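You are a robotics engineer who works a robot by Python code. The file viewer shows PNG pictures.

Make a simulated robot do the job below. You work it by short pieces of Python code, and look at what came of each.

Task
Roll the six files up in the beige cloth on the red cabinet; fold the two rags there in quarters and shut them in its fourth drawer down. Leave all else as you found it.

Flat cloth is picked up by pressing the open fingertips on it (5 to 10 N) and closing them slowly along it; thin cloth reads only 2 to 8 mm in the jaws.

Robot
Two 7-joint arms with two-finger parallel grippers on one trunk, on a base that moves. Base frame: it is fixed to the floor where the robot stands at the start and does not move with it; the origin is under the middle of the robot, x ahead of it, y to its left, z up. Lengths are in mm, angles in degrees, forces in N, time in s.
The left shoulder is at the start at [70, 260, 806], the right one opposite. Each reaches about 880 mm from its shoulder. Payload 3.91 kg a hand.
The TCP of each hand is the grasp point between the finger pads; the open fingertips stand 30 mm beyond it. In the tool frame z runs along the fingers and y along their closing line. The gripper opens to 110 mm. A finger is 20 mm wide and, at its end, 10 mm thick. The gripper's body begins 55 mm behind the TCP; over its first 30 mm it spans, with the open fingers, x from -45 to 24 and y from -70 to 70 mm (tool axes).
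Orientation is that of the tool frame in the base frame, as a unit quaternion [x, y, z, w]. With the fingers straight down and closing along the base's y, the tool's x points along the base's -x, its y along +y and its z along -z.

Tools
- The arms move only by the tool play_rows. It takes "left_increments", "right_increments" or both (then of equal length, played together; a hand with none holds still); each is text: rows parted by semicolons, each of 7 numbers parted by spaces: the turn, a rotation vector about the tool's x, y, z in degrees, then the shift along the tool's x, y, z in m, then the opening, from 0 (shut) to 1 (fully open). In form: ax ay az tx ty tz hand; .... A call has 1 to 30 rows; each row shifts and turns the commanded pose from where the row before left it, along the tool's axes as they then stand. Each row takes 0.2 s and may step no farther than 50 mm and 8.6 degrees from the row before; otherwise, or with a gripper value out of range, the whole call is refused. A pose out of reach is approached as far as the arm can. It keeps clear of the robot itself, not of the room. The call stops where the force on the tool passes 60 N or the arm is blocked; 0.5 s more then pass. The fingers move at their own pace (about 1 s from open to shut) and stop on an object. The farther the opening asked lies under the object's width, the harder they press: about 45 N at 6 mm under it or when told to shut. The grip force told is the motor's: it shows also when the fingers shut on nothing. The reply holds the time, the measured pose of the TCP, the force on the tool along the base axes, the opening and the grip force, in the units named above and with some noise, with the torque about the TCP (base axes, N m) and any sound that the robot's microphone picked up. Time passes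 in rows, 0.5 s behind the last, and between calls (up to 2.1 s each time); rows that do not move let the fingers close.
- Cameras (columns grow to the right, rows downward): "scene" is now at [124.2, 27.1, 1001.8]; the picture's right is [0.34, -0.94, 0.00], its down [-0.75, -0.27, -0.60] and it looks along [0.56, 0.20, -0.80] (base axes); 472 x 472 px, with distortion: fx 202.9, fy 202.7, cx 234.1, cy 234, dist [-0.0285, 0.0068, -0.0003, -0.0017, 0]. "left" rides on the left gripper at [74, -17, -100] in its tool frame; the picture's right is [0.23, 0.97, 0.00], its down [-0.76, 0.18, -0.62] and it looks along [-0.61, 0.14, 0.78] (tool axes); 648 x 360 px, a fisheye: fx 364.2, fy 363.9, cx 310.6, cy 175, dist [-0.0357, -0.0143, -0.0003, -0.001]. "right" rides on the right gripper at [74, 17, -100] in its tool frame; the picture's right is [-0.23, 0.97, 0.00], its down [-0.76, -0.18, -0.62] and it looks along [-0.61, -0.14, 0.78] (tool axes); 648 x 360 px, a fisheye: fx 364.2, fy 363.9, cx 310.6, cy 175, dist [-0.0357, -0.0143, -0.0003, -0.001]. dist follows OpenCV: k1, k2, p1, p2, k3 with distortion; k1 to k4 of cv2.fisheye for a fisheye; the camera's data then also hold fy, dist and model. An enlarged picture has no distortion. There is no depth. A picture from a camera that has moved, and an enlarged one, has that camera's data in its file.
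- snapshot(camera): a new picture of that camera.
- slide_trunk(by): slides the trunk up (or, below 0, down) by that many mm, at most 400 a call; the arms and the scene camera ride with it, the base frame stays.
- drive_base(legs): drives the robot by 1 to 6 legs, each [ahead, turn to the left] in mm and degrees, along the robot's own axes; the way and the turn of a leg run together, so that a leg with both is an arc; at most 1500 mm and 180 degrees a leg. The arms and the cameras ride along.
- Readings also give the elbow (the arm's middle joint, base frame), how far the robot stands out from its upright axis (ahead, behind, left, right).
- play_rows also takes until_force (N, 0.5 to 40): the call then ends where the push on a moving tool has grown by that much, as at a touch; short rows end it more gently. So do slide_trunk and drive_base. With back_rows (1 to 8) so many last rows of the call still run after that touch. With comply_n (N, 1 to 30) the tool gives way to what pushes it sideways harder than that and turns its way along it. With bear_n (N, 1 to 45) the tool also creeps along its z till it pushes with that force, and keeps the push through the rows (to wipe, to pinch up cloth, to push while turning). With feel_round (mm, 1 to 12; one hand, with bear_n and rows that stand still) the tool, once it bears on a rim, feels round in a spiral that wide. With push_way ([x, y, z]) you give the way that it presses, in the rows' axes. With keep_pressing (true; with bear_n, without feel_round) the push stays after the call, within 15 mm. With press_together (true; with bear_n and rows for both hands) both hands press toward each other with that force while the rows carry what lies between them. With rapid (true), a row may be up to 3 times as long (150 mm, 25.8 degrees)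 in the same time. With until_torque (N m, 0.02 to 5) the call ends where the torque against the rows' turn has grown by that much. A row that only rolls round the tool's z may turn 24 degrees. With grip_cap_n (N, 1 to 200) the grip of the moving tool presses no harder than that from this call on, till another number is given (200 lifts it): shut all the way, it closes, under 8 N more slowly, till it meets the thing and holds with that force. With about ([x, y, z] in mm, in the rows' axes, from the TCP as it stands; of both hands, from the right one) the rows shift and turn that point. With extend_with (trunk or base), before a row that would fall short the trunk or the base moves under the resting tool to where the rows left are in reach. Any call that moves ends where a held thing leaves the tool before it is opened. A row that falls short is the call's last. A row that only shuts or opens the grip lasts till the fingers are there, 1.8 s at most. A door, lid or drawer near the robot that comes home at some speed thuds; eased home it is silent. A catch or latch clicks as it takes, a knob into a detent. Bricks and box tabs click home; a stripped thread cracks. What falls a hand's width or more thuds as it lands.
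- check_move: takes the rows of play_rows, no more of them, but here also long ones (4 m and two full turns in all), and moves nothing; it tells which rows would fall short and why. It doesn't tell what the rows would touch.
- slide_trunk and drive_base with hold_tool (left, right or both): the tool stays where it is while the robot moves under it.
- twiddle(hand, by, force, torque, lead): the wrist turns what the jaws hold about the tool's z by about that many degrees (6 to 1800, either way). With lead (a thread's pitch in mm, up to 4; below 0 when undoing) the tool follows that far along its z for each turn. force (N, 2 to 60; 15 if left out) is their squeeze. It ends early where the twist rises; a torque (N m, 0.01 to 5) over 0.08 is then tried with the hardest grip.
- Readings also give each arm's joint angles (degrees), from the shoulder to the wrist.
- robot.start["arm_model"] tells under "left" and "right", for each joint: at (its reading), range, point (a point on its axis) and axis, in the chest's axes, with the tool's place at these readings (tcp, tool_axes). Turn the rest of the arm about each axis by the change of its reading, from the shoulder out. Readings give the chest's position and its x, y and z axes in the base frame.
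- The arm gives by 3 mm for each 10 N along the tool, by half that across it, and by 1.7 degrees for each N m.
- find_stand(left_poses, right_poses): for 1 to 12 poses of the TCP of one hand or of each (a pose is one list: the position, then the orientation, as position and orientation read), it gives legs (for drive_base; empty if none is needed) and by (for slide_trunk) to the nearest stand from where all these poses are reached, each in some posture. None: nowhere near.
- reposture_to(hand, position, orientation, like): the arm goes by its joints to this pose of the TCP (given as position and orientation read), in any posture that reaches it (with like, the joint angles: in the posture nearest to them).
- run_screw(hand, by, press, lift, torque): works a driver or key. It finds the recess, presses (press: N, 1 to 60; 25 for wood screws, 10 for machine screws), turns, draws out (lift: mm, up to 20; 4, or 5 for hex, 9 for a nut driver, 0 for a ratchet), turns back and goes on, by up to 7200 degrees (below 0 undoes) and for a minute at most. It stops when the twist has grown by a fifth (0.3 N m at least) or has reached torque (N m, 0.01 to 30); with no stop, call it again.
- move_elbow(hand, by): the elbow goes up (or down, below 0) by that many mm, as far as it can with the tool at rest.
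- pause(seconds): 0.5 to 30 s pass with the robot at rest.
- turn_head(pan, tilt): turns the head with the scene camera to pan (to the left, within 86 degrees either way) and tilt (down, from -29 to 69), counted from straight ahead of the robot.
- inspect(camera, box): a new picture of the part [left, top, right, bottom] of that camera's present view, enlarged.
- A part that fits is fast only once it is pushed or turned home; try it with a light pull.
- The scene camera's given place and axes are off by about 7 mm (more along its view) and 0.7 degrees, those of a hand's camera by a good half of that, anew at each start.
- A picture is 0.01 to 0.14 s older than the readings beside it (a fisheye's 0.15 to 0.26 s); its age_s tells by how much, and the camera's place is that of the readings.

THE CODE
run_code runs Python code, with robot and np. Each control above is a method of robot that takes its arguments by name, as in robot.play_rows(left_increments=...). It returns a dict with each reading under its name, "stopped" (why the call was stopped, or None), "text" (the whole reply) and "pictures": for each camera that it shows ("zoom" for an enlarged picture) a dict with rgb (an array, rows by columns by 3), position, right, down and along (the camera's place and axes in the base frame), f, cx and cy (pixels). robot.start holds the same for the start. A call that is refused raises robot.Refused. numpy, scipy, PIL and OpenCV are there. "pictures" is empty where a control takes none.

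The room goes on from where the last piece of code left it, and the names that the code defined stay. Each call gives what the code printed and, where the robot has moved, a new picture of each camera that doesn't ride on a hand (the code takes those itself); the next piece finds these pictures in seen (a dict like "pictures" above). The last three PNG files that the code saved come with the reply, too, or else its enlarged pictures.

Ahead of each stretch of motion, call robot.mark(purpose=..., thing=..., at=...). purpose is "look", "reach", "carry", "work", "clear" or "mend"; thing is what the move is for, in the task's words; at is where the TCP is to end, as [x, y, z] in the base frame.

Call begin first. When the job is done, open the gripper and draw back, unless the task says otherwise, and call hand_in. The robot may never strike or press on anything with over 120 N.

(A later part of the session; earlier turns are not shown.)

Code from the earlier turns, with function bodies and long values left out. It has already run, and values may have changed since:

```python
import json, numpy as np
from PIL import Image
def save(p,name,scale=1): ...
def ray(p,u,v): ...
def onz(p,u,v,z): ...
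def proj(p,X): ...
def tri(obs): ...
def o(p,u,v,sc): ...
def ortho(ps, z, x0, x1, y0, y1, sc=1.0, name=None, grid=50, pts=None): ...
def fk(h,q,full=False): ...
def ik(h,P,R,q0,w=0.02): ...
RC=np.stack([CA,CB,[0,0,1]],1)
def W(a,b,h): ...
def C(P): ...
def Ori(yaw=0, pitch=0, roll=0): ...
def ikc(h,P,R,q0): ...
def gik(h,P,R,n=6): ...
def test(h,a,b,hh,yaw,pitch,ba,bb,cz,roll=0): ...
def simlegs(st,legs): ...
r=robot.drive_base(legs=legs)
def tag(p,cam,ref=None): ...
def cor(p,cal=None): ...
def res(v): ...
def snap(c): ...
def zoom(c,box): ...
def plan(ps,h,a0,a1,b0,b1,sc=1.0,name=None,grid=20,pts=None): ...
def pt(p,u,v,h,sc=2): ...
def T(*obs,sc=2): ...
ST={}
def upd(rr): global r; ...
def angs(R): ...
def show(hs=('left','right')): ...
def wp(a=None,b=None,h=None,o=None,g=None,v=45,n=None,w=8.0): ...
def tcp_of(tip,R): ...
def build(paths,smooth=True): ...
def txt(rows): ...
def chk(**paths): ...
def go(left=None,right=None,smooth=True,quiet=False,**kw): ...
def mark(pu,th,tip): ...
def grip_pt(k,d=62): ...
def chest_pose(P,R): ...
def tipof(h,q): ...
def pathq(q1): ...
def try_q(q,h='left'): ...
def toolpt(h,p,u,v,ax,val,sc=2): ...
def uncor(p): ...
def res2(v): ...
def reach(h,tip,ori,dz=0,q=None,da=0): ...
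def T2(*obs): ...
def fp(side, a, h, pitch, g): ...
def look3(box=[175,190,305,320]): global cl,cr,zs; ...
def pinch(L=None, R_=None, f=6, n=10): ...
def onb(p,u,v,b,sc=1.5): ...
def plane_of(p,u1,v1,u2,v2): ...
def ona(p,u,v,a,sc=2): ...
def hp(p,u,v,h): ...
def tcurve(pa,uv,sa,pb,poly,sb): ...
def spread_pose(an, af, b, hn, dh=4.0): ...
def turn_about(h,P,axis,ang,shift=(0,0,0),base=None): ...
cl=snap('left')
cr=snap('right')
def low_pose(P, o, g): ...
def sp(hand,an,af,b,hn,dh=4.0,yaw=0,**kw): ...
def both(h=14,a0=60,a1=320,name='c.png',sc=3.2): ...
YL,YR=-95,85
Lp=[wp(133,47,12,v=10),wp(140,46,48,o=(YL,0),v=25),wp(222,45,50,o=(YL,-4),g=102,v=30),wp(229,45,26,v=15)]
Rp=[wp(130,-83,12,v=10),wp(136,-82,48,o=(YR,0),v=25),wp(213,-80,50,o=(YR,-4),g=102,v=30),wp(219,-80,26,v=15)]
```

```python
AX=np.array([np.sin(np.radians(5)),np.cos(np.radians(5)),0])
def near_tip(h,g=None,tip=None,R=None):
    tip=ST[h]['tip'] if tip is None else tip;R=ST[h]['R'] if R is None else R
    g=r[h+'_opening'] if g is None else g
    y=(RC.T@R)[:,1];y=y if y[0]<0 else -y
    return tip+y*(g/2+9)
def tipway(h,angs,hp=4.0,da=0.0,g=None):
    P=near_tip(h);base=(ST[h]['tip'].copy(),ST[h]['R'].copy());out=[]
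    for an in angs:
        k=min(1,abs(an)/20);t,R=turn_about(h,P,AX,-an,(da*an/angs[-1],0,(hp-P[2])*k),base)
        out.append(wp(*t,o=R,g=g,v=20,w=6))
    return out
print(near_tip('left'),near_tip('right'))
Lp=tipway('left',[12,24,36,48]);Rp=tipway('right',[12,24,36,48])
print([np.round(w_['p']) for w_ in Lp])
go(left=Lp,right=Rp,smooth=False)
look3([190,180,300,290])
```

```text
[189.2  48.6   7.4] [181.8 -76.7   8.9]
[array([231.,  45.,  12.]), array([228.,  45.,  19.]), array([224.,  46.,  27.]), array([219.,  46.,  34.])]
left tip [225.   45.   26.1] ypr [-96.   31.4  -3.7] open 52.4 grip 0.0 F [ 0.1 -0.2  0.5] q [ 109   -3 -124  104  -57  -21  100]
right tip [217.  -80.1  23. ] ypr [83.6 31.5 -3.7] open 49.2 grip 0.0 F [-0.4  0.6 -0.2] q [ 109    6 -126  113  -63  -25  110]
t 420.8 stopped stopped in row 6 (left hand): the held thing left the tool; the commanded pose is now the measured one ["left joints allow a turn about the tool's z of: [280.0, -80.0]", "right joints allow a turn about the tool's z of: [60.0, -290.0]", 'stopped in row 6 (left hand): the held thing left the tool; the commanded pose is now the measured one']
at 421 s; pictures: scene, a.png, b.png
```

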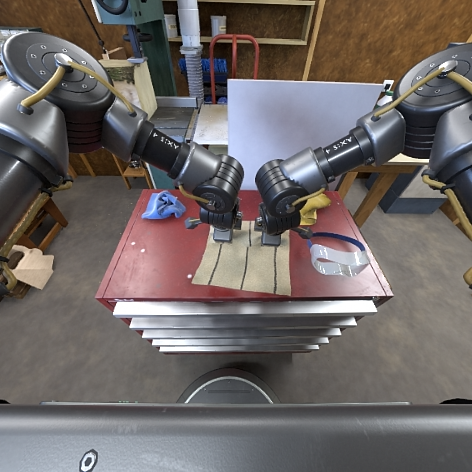

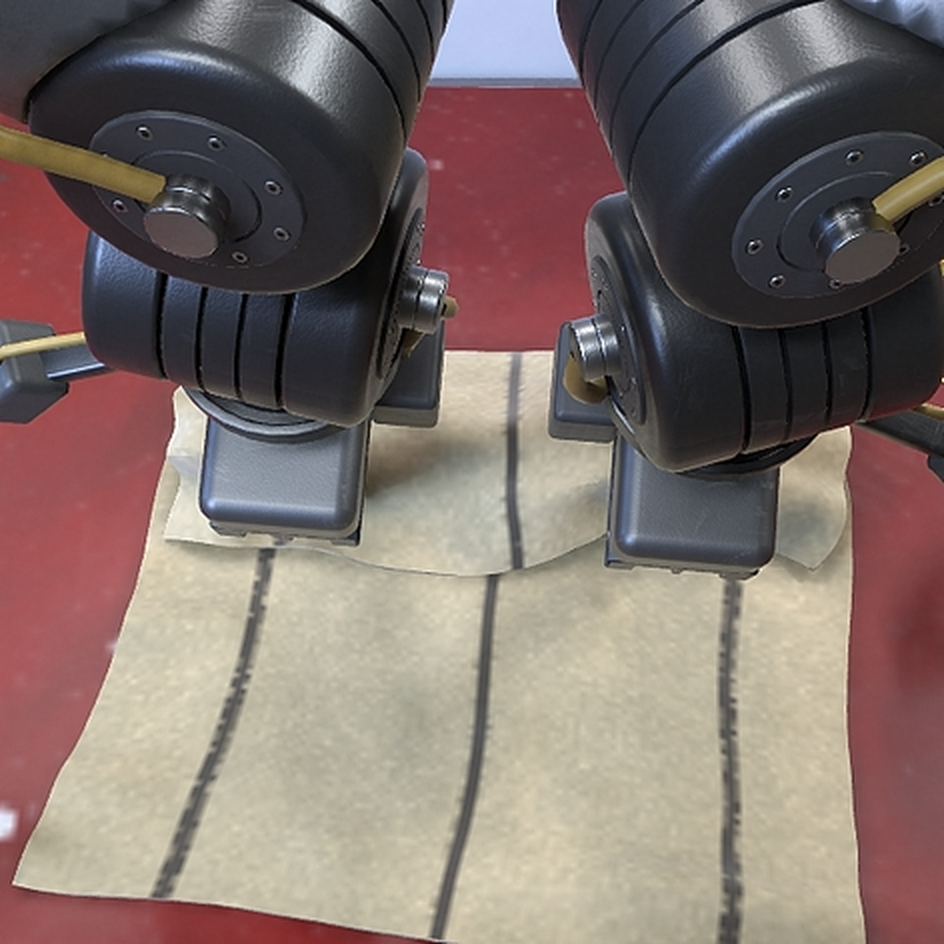

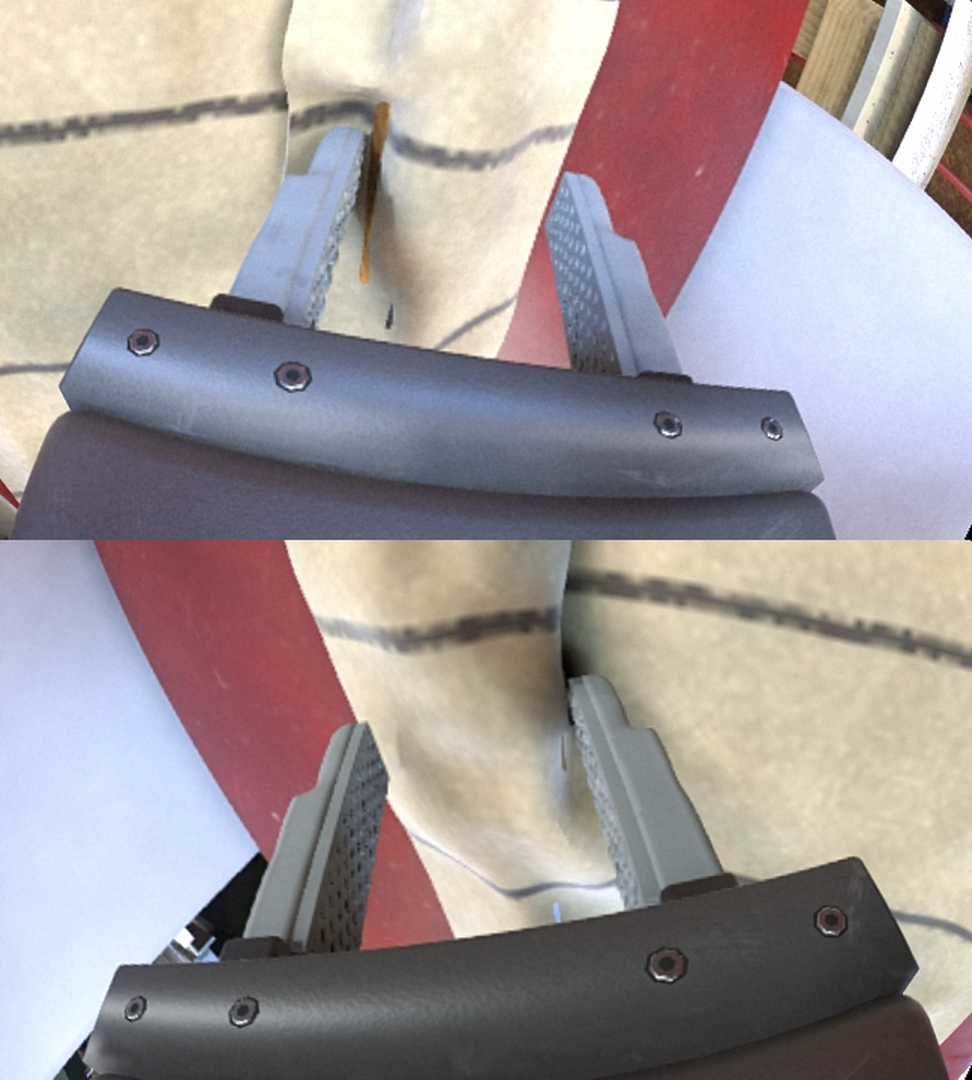

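```python
for h in ('left','right'): ST[h]['g']=r[h+'_opening']
mark('reach','beige cloth: near edge of the tail',(72,90,4))
YL,YR=-97,83
Lp=[wp(205,47,48,g=56,v=20),wp(120,78,52,o=(YL,8),g=44,v=35),wp(74,90,24,o=(YL,0),v=25)]
Rp=[wp(197,-81,46,g=54,v=20),wp(100,-88,52,o=(YR,8),g=44,v=35),wp(49,-92,24,o=(YR,0),v=25)]
chk(left=Lp,right=Rp)
go(left=Lp,right=Rp,grip_cap_n=200)
look3([180,190,310,320]);both(h=1,a0=-20,a1=260)
```

```text
{'left': 8, 'right': 8}
every row is in reach
left tip [73.9 90.2 23.5] ypr [-97.    0.2  -0.1] open 44.4 grip 0.0 F [ 0.3 -0.2  0.2] q [ 110    5 -117  117  -60    7  102]
right tip [ 48.4 -92.2  23.8] ypr [83.   0.2 -0. ] open 44.2 grip 0.1 F [-0.3  0.4 -0.6] q [ 111   14 -118  129  -60    2  118]
t 422.9 stopped None ["left joints allow a turn about the tool's z of: [280.0, -70.0]", "right joints allow a turn about the tool's z of: [50.0, -290.0]"]
at 423 s; pictures: scene, a.png, b.png, c.png
```

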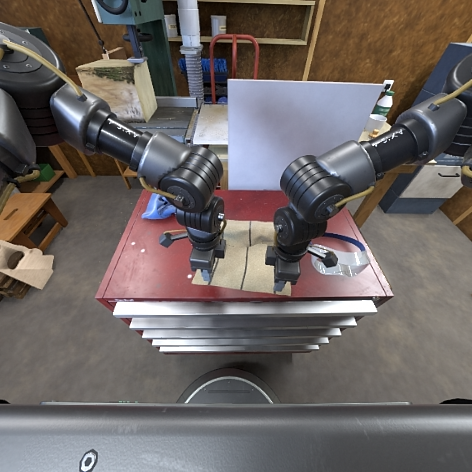

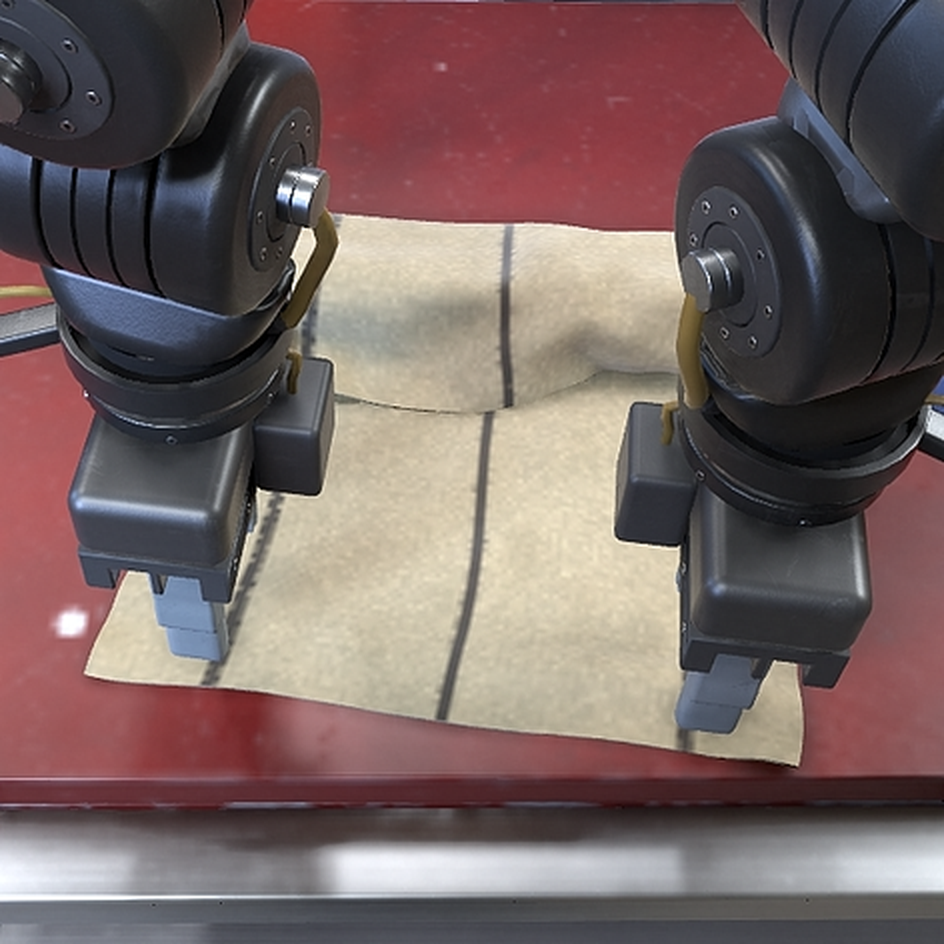

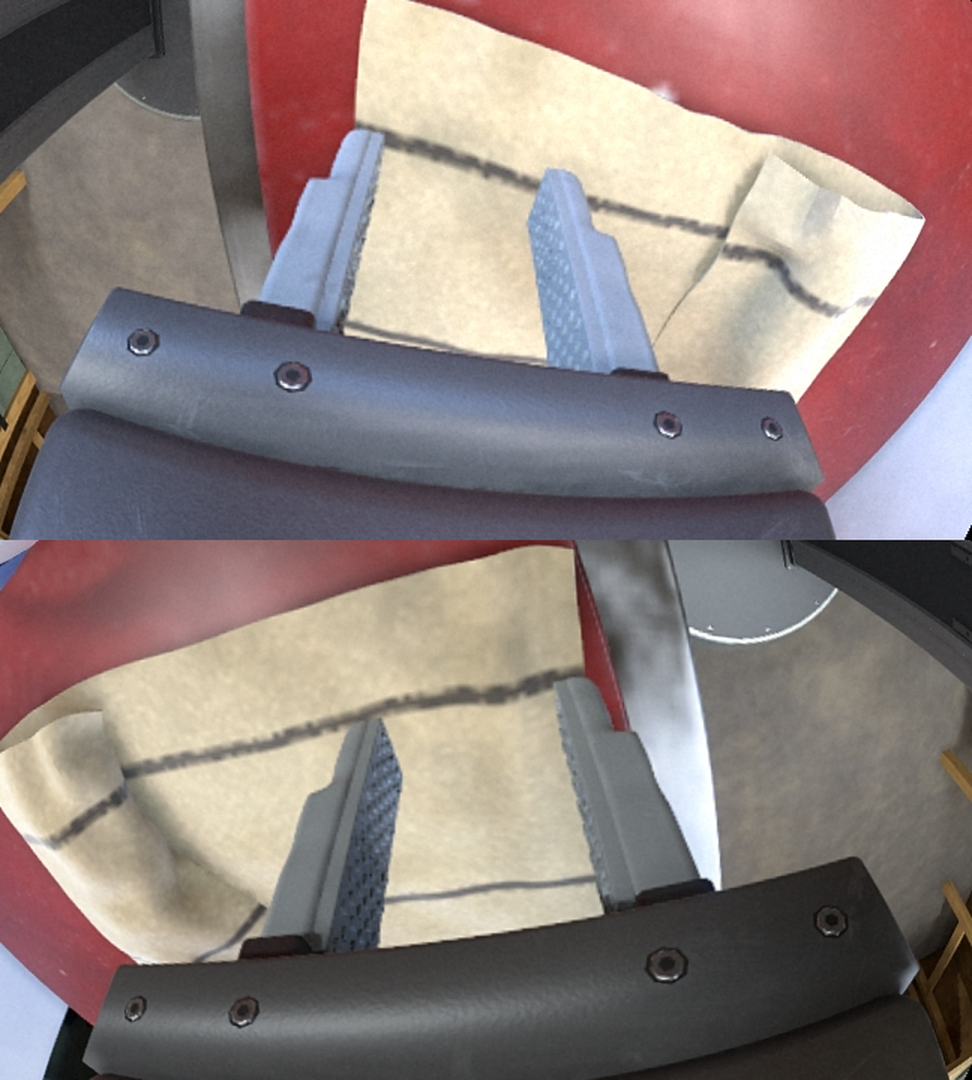

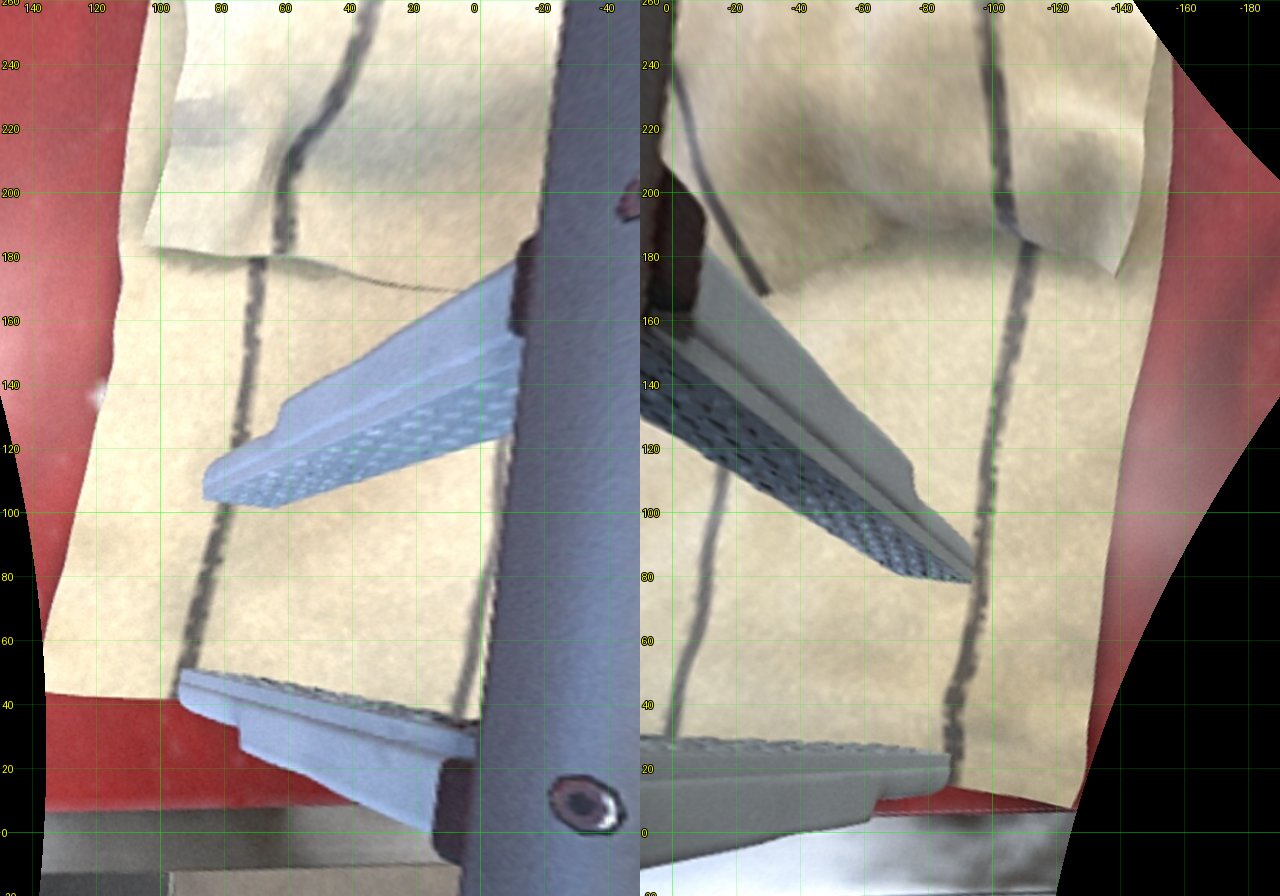

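```python
mark('work','beige cloth: snug the first turn round the files',(166,50,4))
Lp=[sp('left',140,180,54,26,dh=3,yaw=-5,v=40),sp('left',145,185,52,12,dh=3,yaw=-5,v=14),sp('left',145,185,52,3,dh=3,yaw=-5,v=9)]
Rp=[sp('right',128,168,-84,26,dh=3,yaw=-5,v=40),sp('right',133,173,-84,12,dh=3,yaw=-5,v=14),sp('right',133,173,-84,3,dh=3,yaw=-5,v=9)]
go(left=Lp,right=Rp,quiet=True)
go(left=[wp(n=4),sp('left',145,222,49,-0.5,dh=5,yaw=-5,n=9),wp(n=1)],right=[wp(n=4),sp('right',133,210,-87,-0.5,dh=5,yaw=-5,n=9),wp(n=1)],bear_n=12)
look3([190,180,300,290]);both(a0=100,a1=340)
```

```text
left tip [179.9  49.8   4. ] ypr [-95.    3.8   0.3] open 57.2 grip 0.7 F [-3.1  0.2 11.5] q [ 106   -3 -121   90  -59   12   87]
right tip [169.3 -85.7   3.8] ypr [85.1  3.7  0.1] open 57.0 grip 0.8 F [-3.4  1.4 12. ] q [ 107   13 -122  103  -59    6   94]
t 427.8 stopped None ["left joints allow a turn about the tool's z of: [270.0, -90.0]", "right joints allow a turn about the tool's z of: [80.0, -270.0]"]
at 428 s; pictures: scene, a.png, b.png, c.png
```

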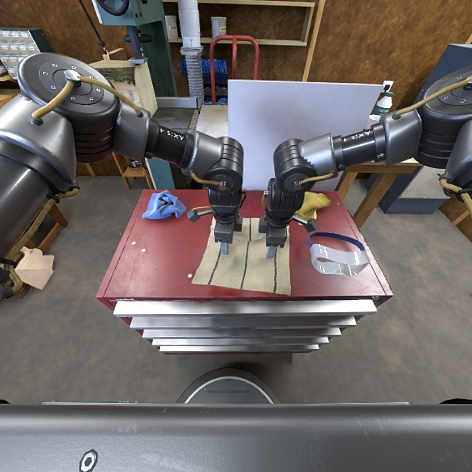

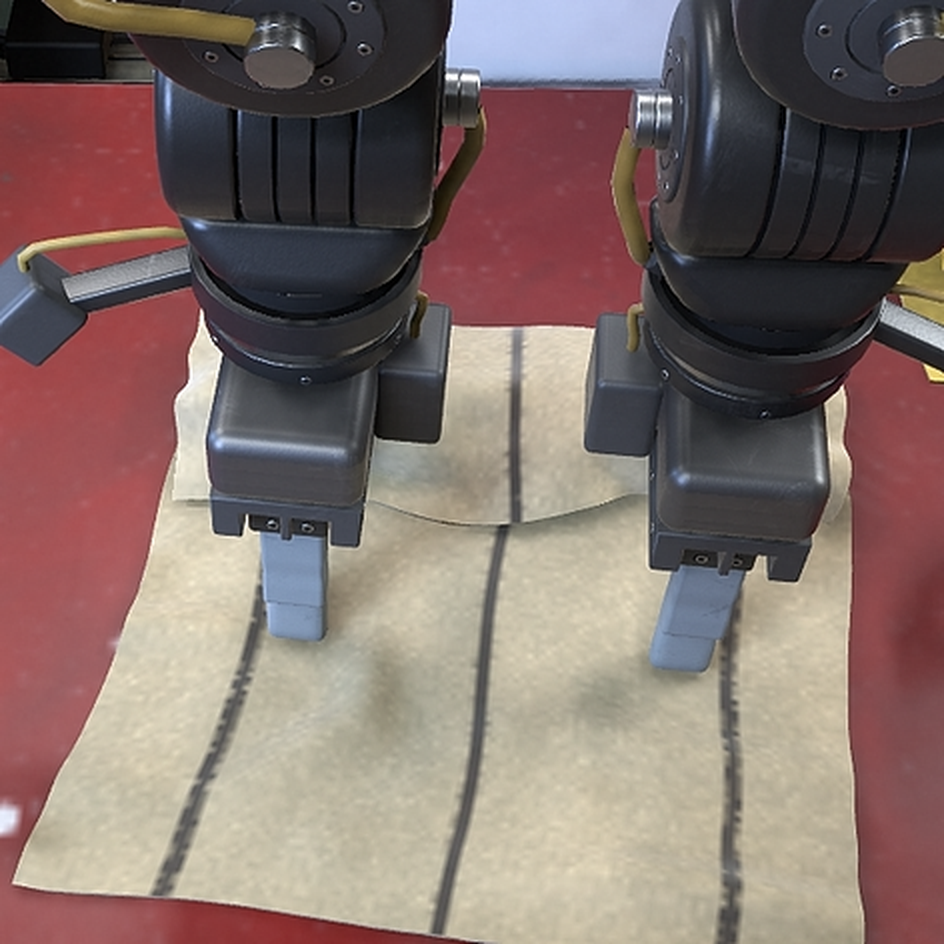

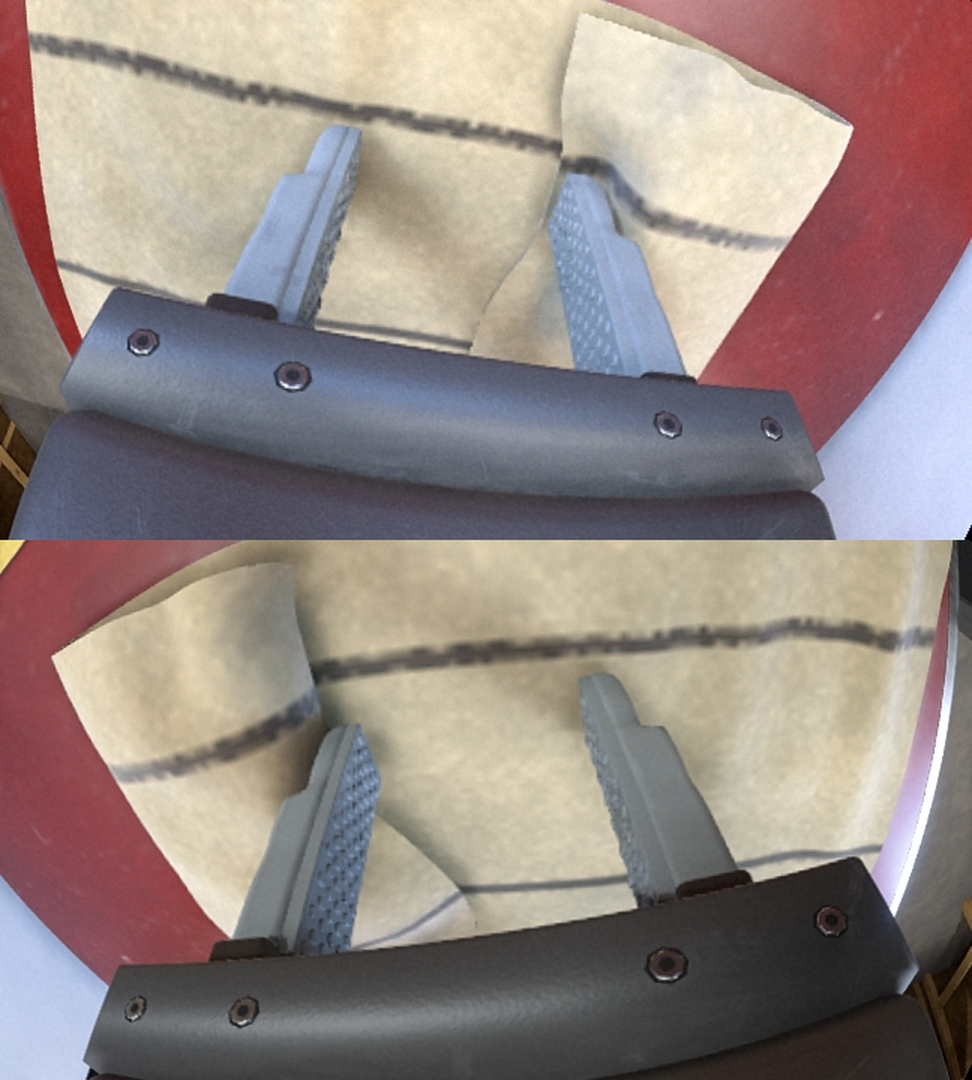

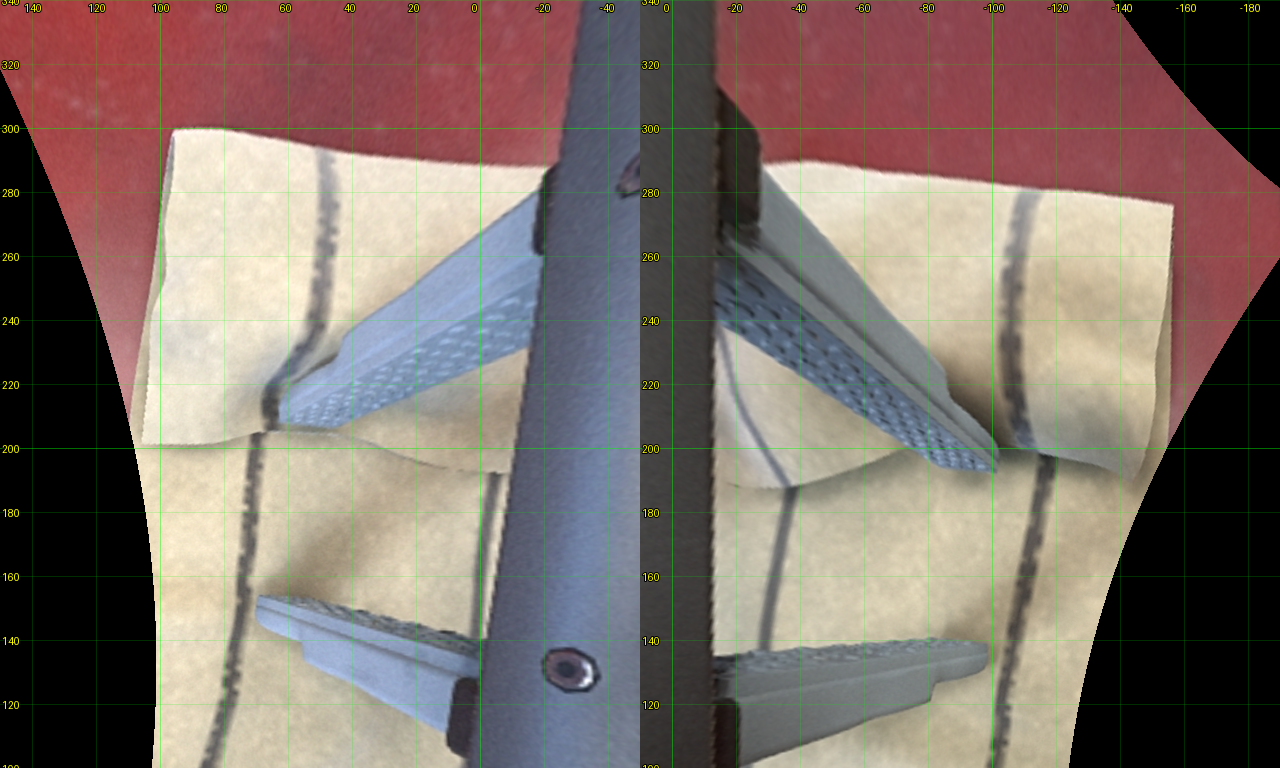

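```python
go(left=[wp(n=2),sp('left',143,245,47.5,-0.5,dh=6,yaw=-5,n=8),wp(n=1)],right=[wp(n=2),sp('right',131,233,-88.5,-0.5,dh=6,yaw=-5,n=8),wp(n=1)],bear_n=13)
look3([190,175,300,285]);both(a0=100,a1=340)
```

```text
left tip [193.6  47.8   4.8] ypr [-95.    3.7   0.1] open 81.2 grip 0.0 F [-3.8 -0.1 13.5] q [ 105   -3 -122   86  -59   14   84]
right tip [181.2 -87.8   4.5] ypr [84.7  3.5  0.1] open 82.0 grip 0.8 F [-2.4  1.9 13.8] q [ 106   12 -122  100  -59    8   92]
t 430.3 stopped None ["left joints allow a turn about the tool's z of: [270.0, -90.0]", "right joints allow a turn about the tool's z of: [80.0, -270.0]"]
at 430 s; pictures: scene, a.png, b.png, c.png
```

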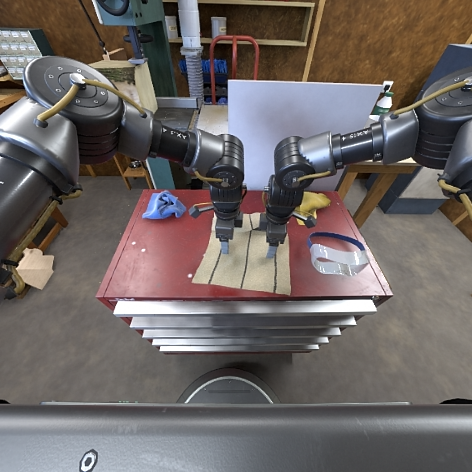

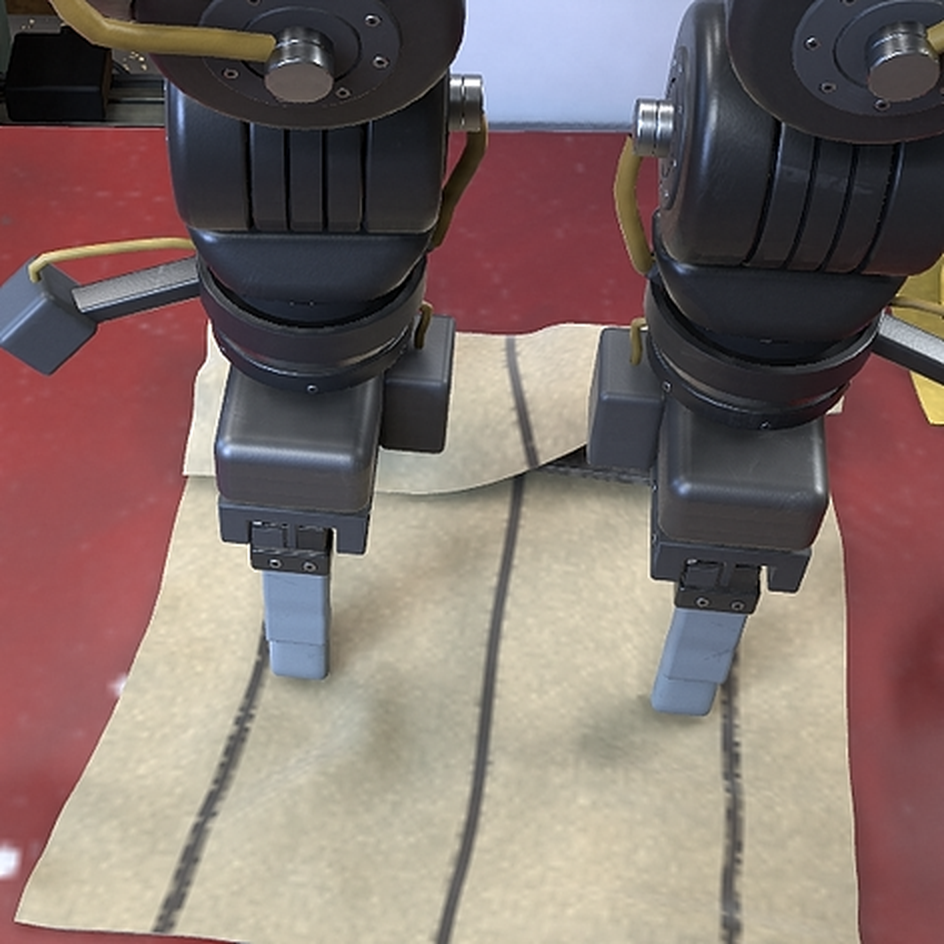

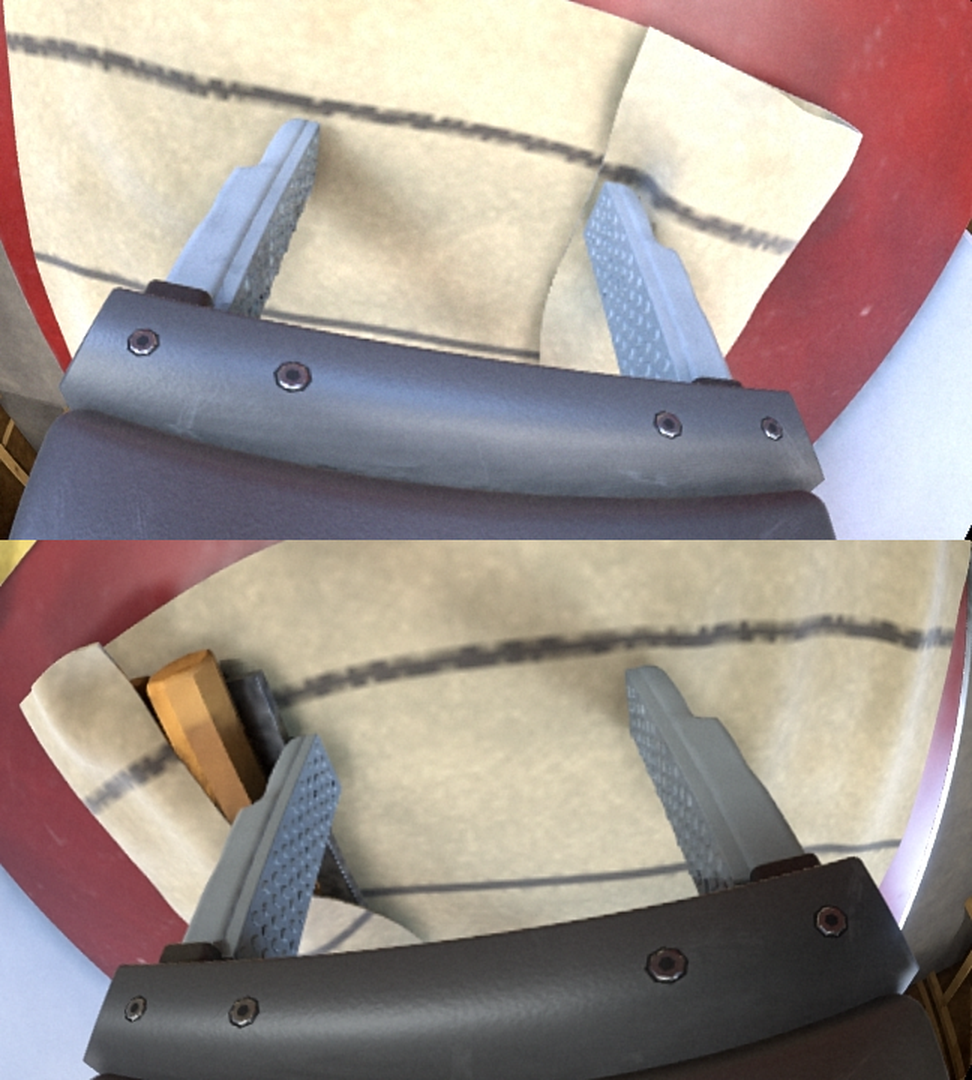

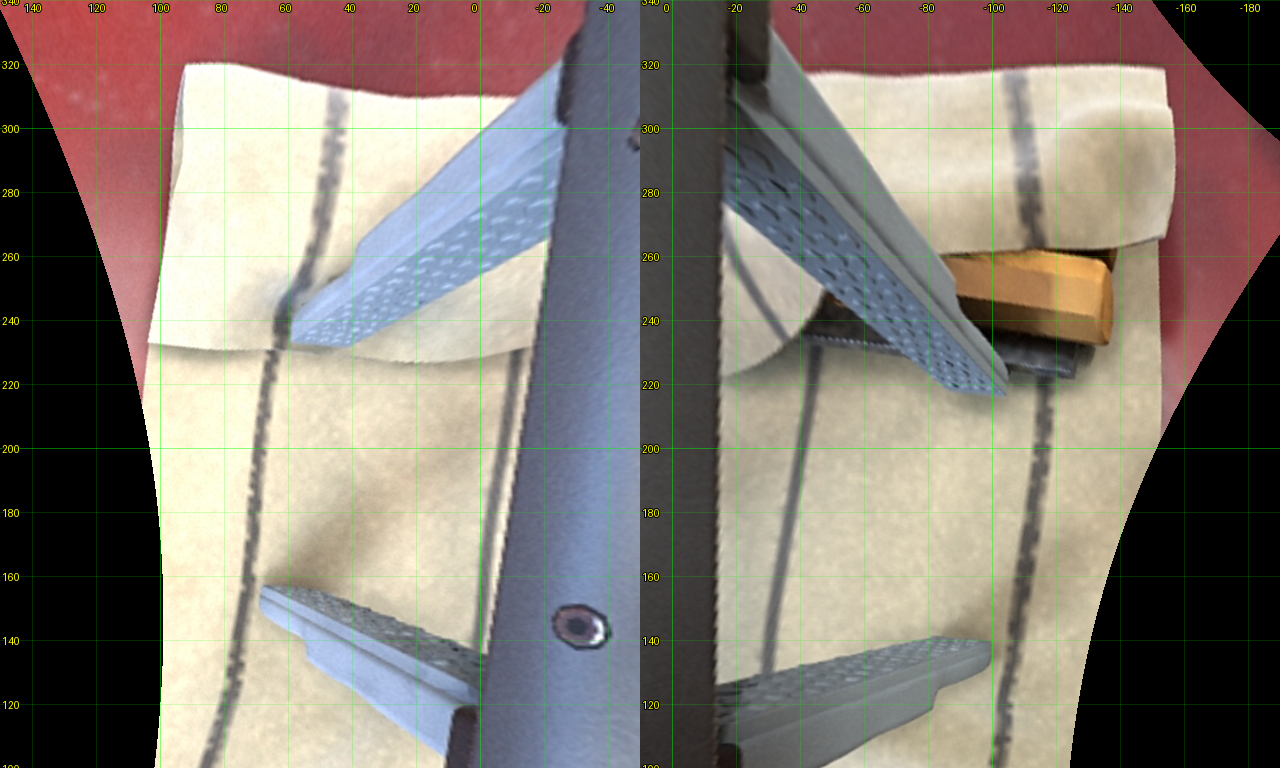

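```python
z2=zoom('right',[0,40,300,300]);save(z2,'a.png',1.6)
z1=zoom('left',[360,0,620,260]);save(z1,'b.png',1.4)
show()
```

```text
left tip [193.6  47.8   4.8] ypr [-95.    3.7   0.1] open 81.2 grip 0.0 F [-3.8 -0.1 13.5] q [ 105   -3 -122   86  -59   14   84]
right tip [181.2 -87.8   4.5] ypr [84.7  3.5  0.1] open 82.0 grip 0.8 F [-2.4  1.9 13.8] q [ 106   12 -122  100  -59    8   92]
t 430.3 stopped None ["left joints allow a turn about the tool's z of: [270.0, -90.0]", "right joints allow a turn about the tool's z of: [80.0, -270.0]"]
at 430 s; pictures: a.png, b.png
```

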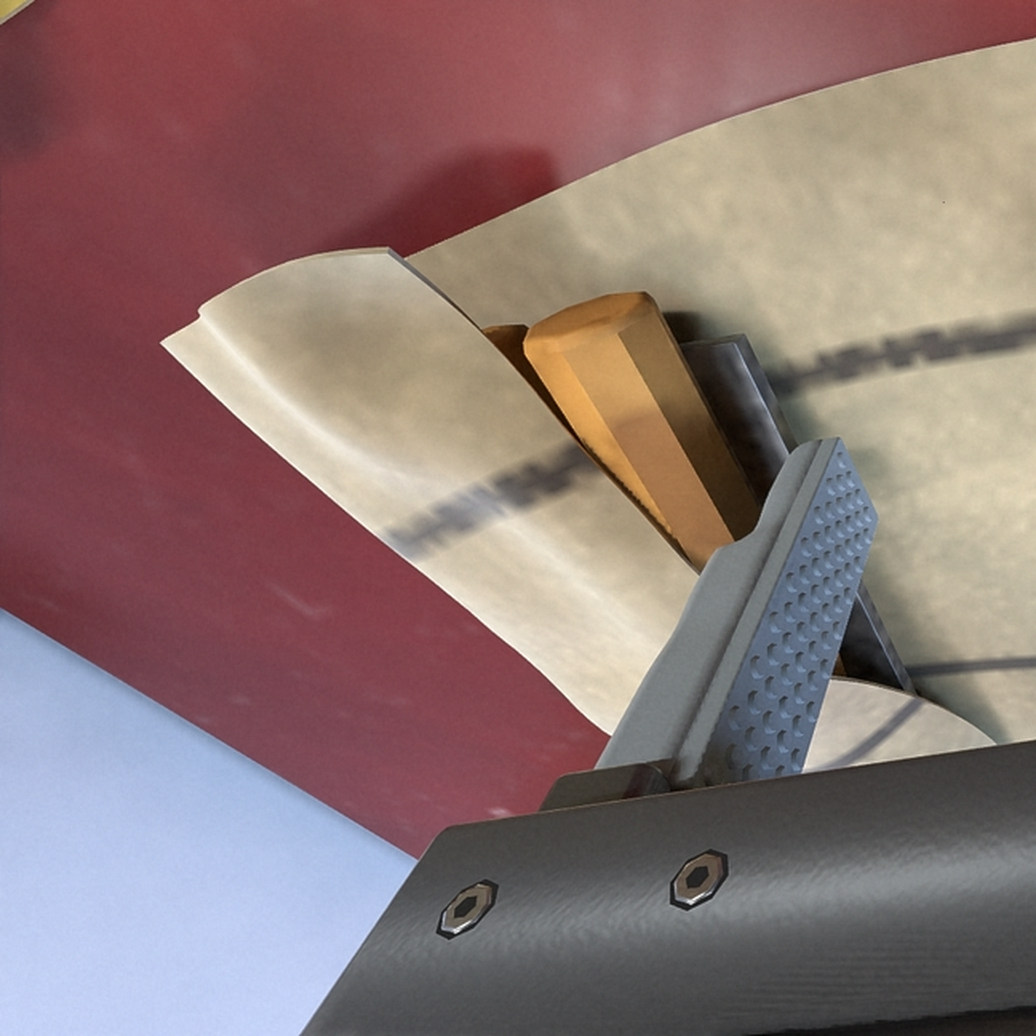

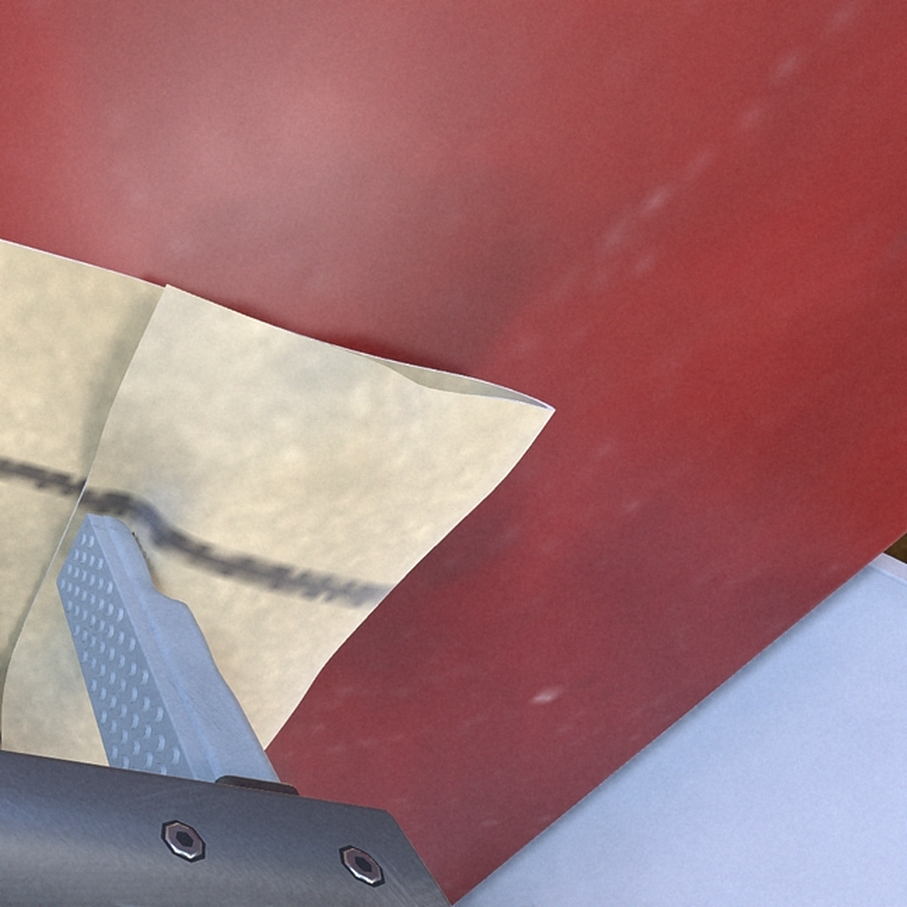

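```python
cr_old=cr;z_old=z2
mark('mend','beige cloth: right corner of the flap',(245,-146,36))
Rp=[wp(173,-88,12,v=10),wp(176,-100,45,o=(85,12),g=60,v=25),wp(214,-146,62,o=(85,45),g=18,v=25)]
chk(right=Rp)
go(right=Rp)
look3([200,175,320,285])
z2=zoom('right',[150,0,450,260]);save(z2,'c.png',1.5)
```

```text
{'right': 9}
every row is in reach
right tip [ 216.7 -147.6   55.3] ypr [85.2 45.9 -0.1] open 17.8 grip 0.1 F [-0.7  0.8 -0.1] q [ 111   16 -130  128  -66  -47  116]
t 433.4 stopped None ["right joints allow a turn about the tool's z of: [50.0, -290.0]"]
at 433 s; pictures: scene, a.png, b.png, c.png
```

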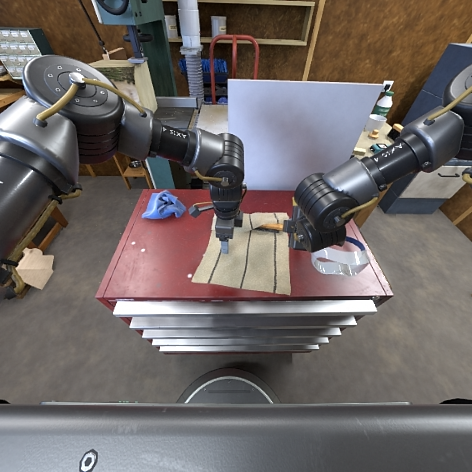

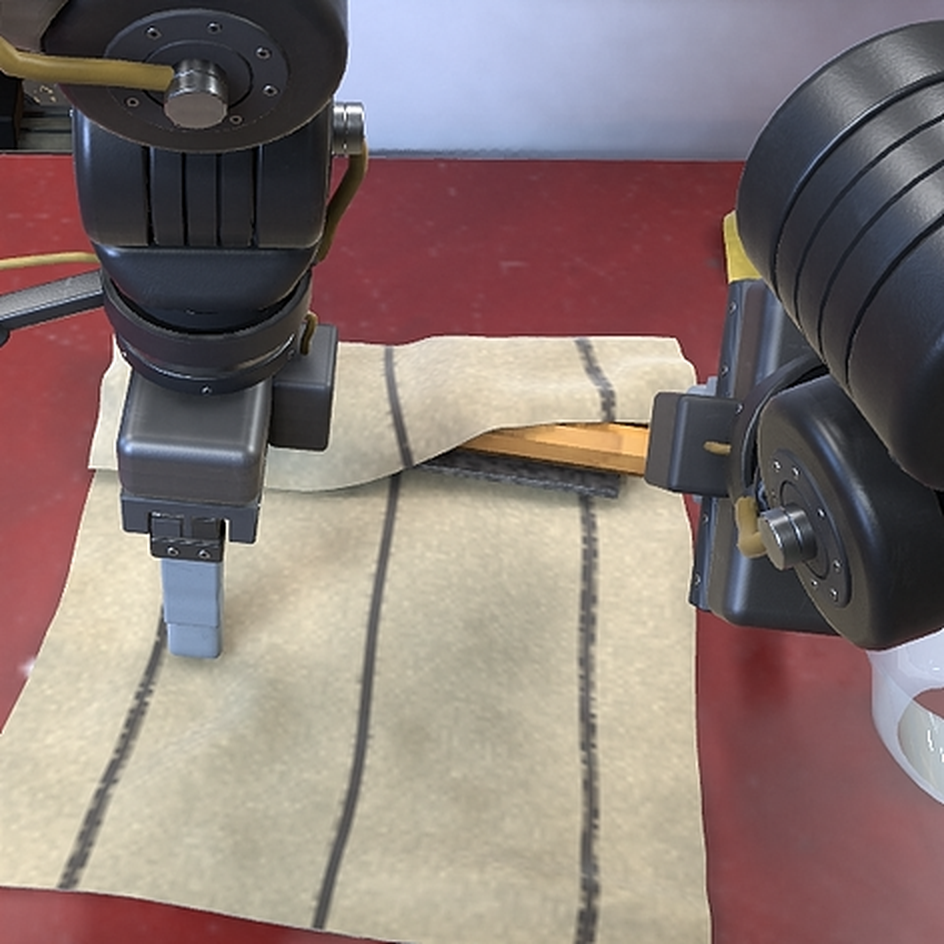

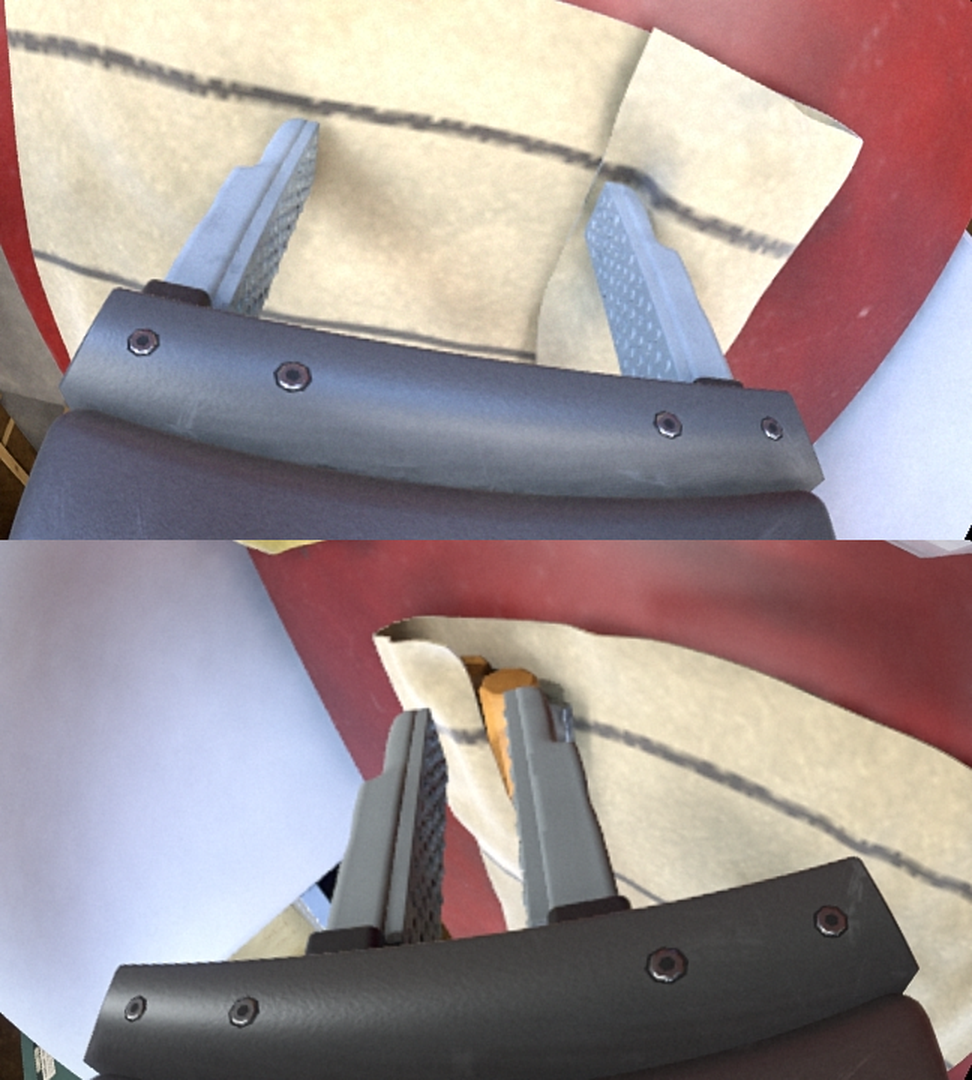

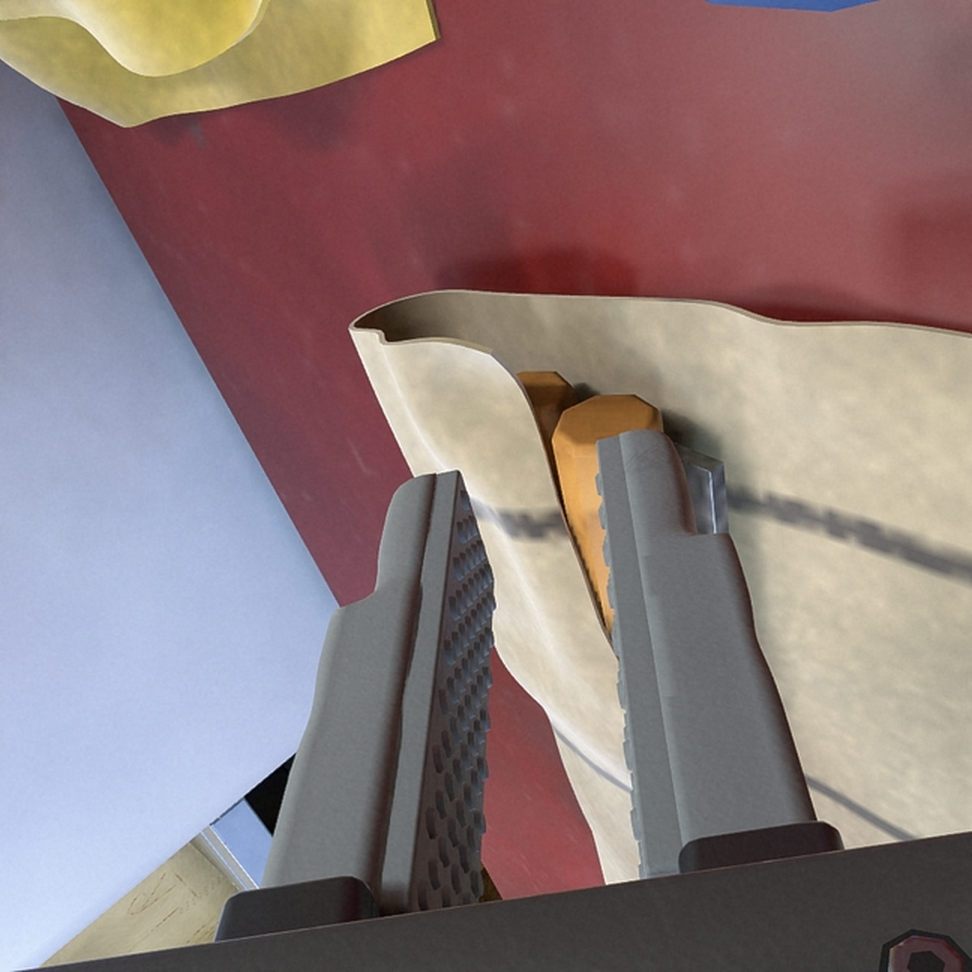

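```python
print(T2((z_old,388,249,1.6),(z2,492,350,1.5)))
print('butt',T2((z_old,588,318,1.6),(z2,607,420,1.5)))
print('butt2',T2((z_old,505,328,1.6),(z2,543,374,1.5)))
print('stripe edge',T2((z_old,586,462,1.6),(z2,562,520,1.5)))
print('bump',T2((z_old,199,312,1.6),(z2,383,340,1.5)),'rear',T2((z_old,161,343,1.6),(z2,349,328,1.5)))
print('rasp tip',T2((z_old,745,336,1.6),(z2,723,462,1.5)))
```

```text
([254.7, -154.2, 25.5], [0.3, 0.3])
butt ([243.1, -135.4, 14.9], [0.1, 0.1])
butt2 ([268.3, -136.7, 5.2], [1.1, 1.1])
stripe edge ([252.7, -117.3, 25.1], [0.2, 0.2])
bump ([285.0, -155.8, 28.8], [0.2, 0.2]) rear ([305.5, -154.1, 23.0], [0.6, 0.6])
rasp tip ([227.7, -122.1, 3.8], [0.2, 0.2])
at 433 s; pictures: none, as the robot has not moved
```

```python
go(right=[wp(243,-149,35,o=(85,55),g=16,v=15),wp(266,-149,18.5,v=9),wp(n=1)])
cr=snap('right');z2=zoom('right',[150,0,450,260]);save(z2,'a.png',1.2)
go(right=[wp(g=0,n=2),wp(n=1)])
z2=zoom('right',[150,0,450,260]);save(z2,'b.png',1.2)
```

```text
right tip [ 266.  -150.2   19.3] ypr [84.9 54.8 -0.6] open 15.0 grip 0.4 F [-0.5  1.1  2.7] q [  98   21 -125  117  -61  -62   99]
t 435.3 stopped None ["right joints allow a turn about the tool's z of: [280.0, -280.0]"]
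right tip [ 266.8 -150.1   20.3] ypr [84.5 54.9 -0.4] open 1.6 grip 45.1 F [0.3 0.8 4.5] q [  98   21 -125  117  -61  -62   99]
t 436.5 stopped None ["right joints allow a turn about the tool's z of: [280.0, -280.0]"]
at 437 s; pictures: scene, a.png, b.png
```

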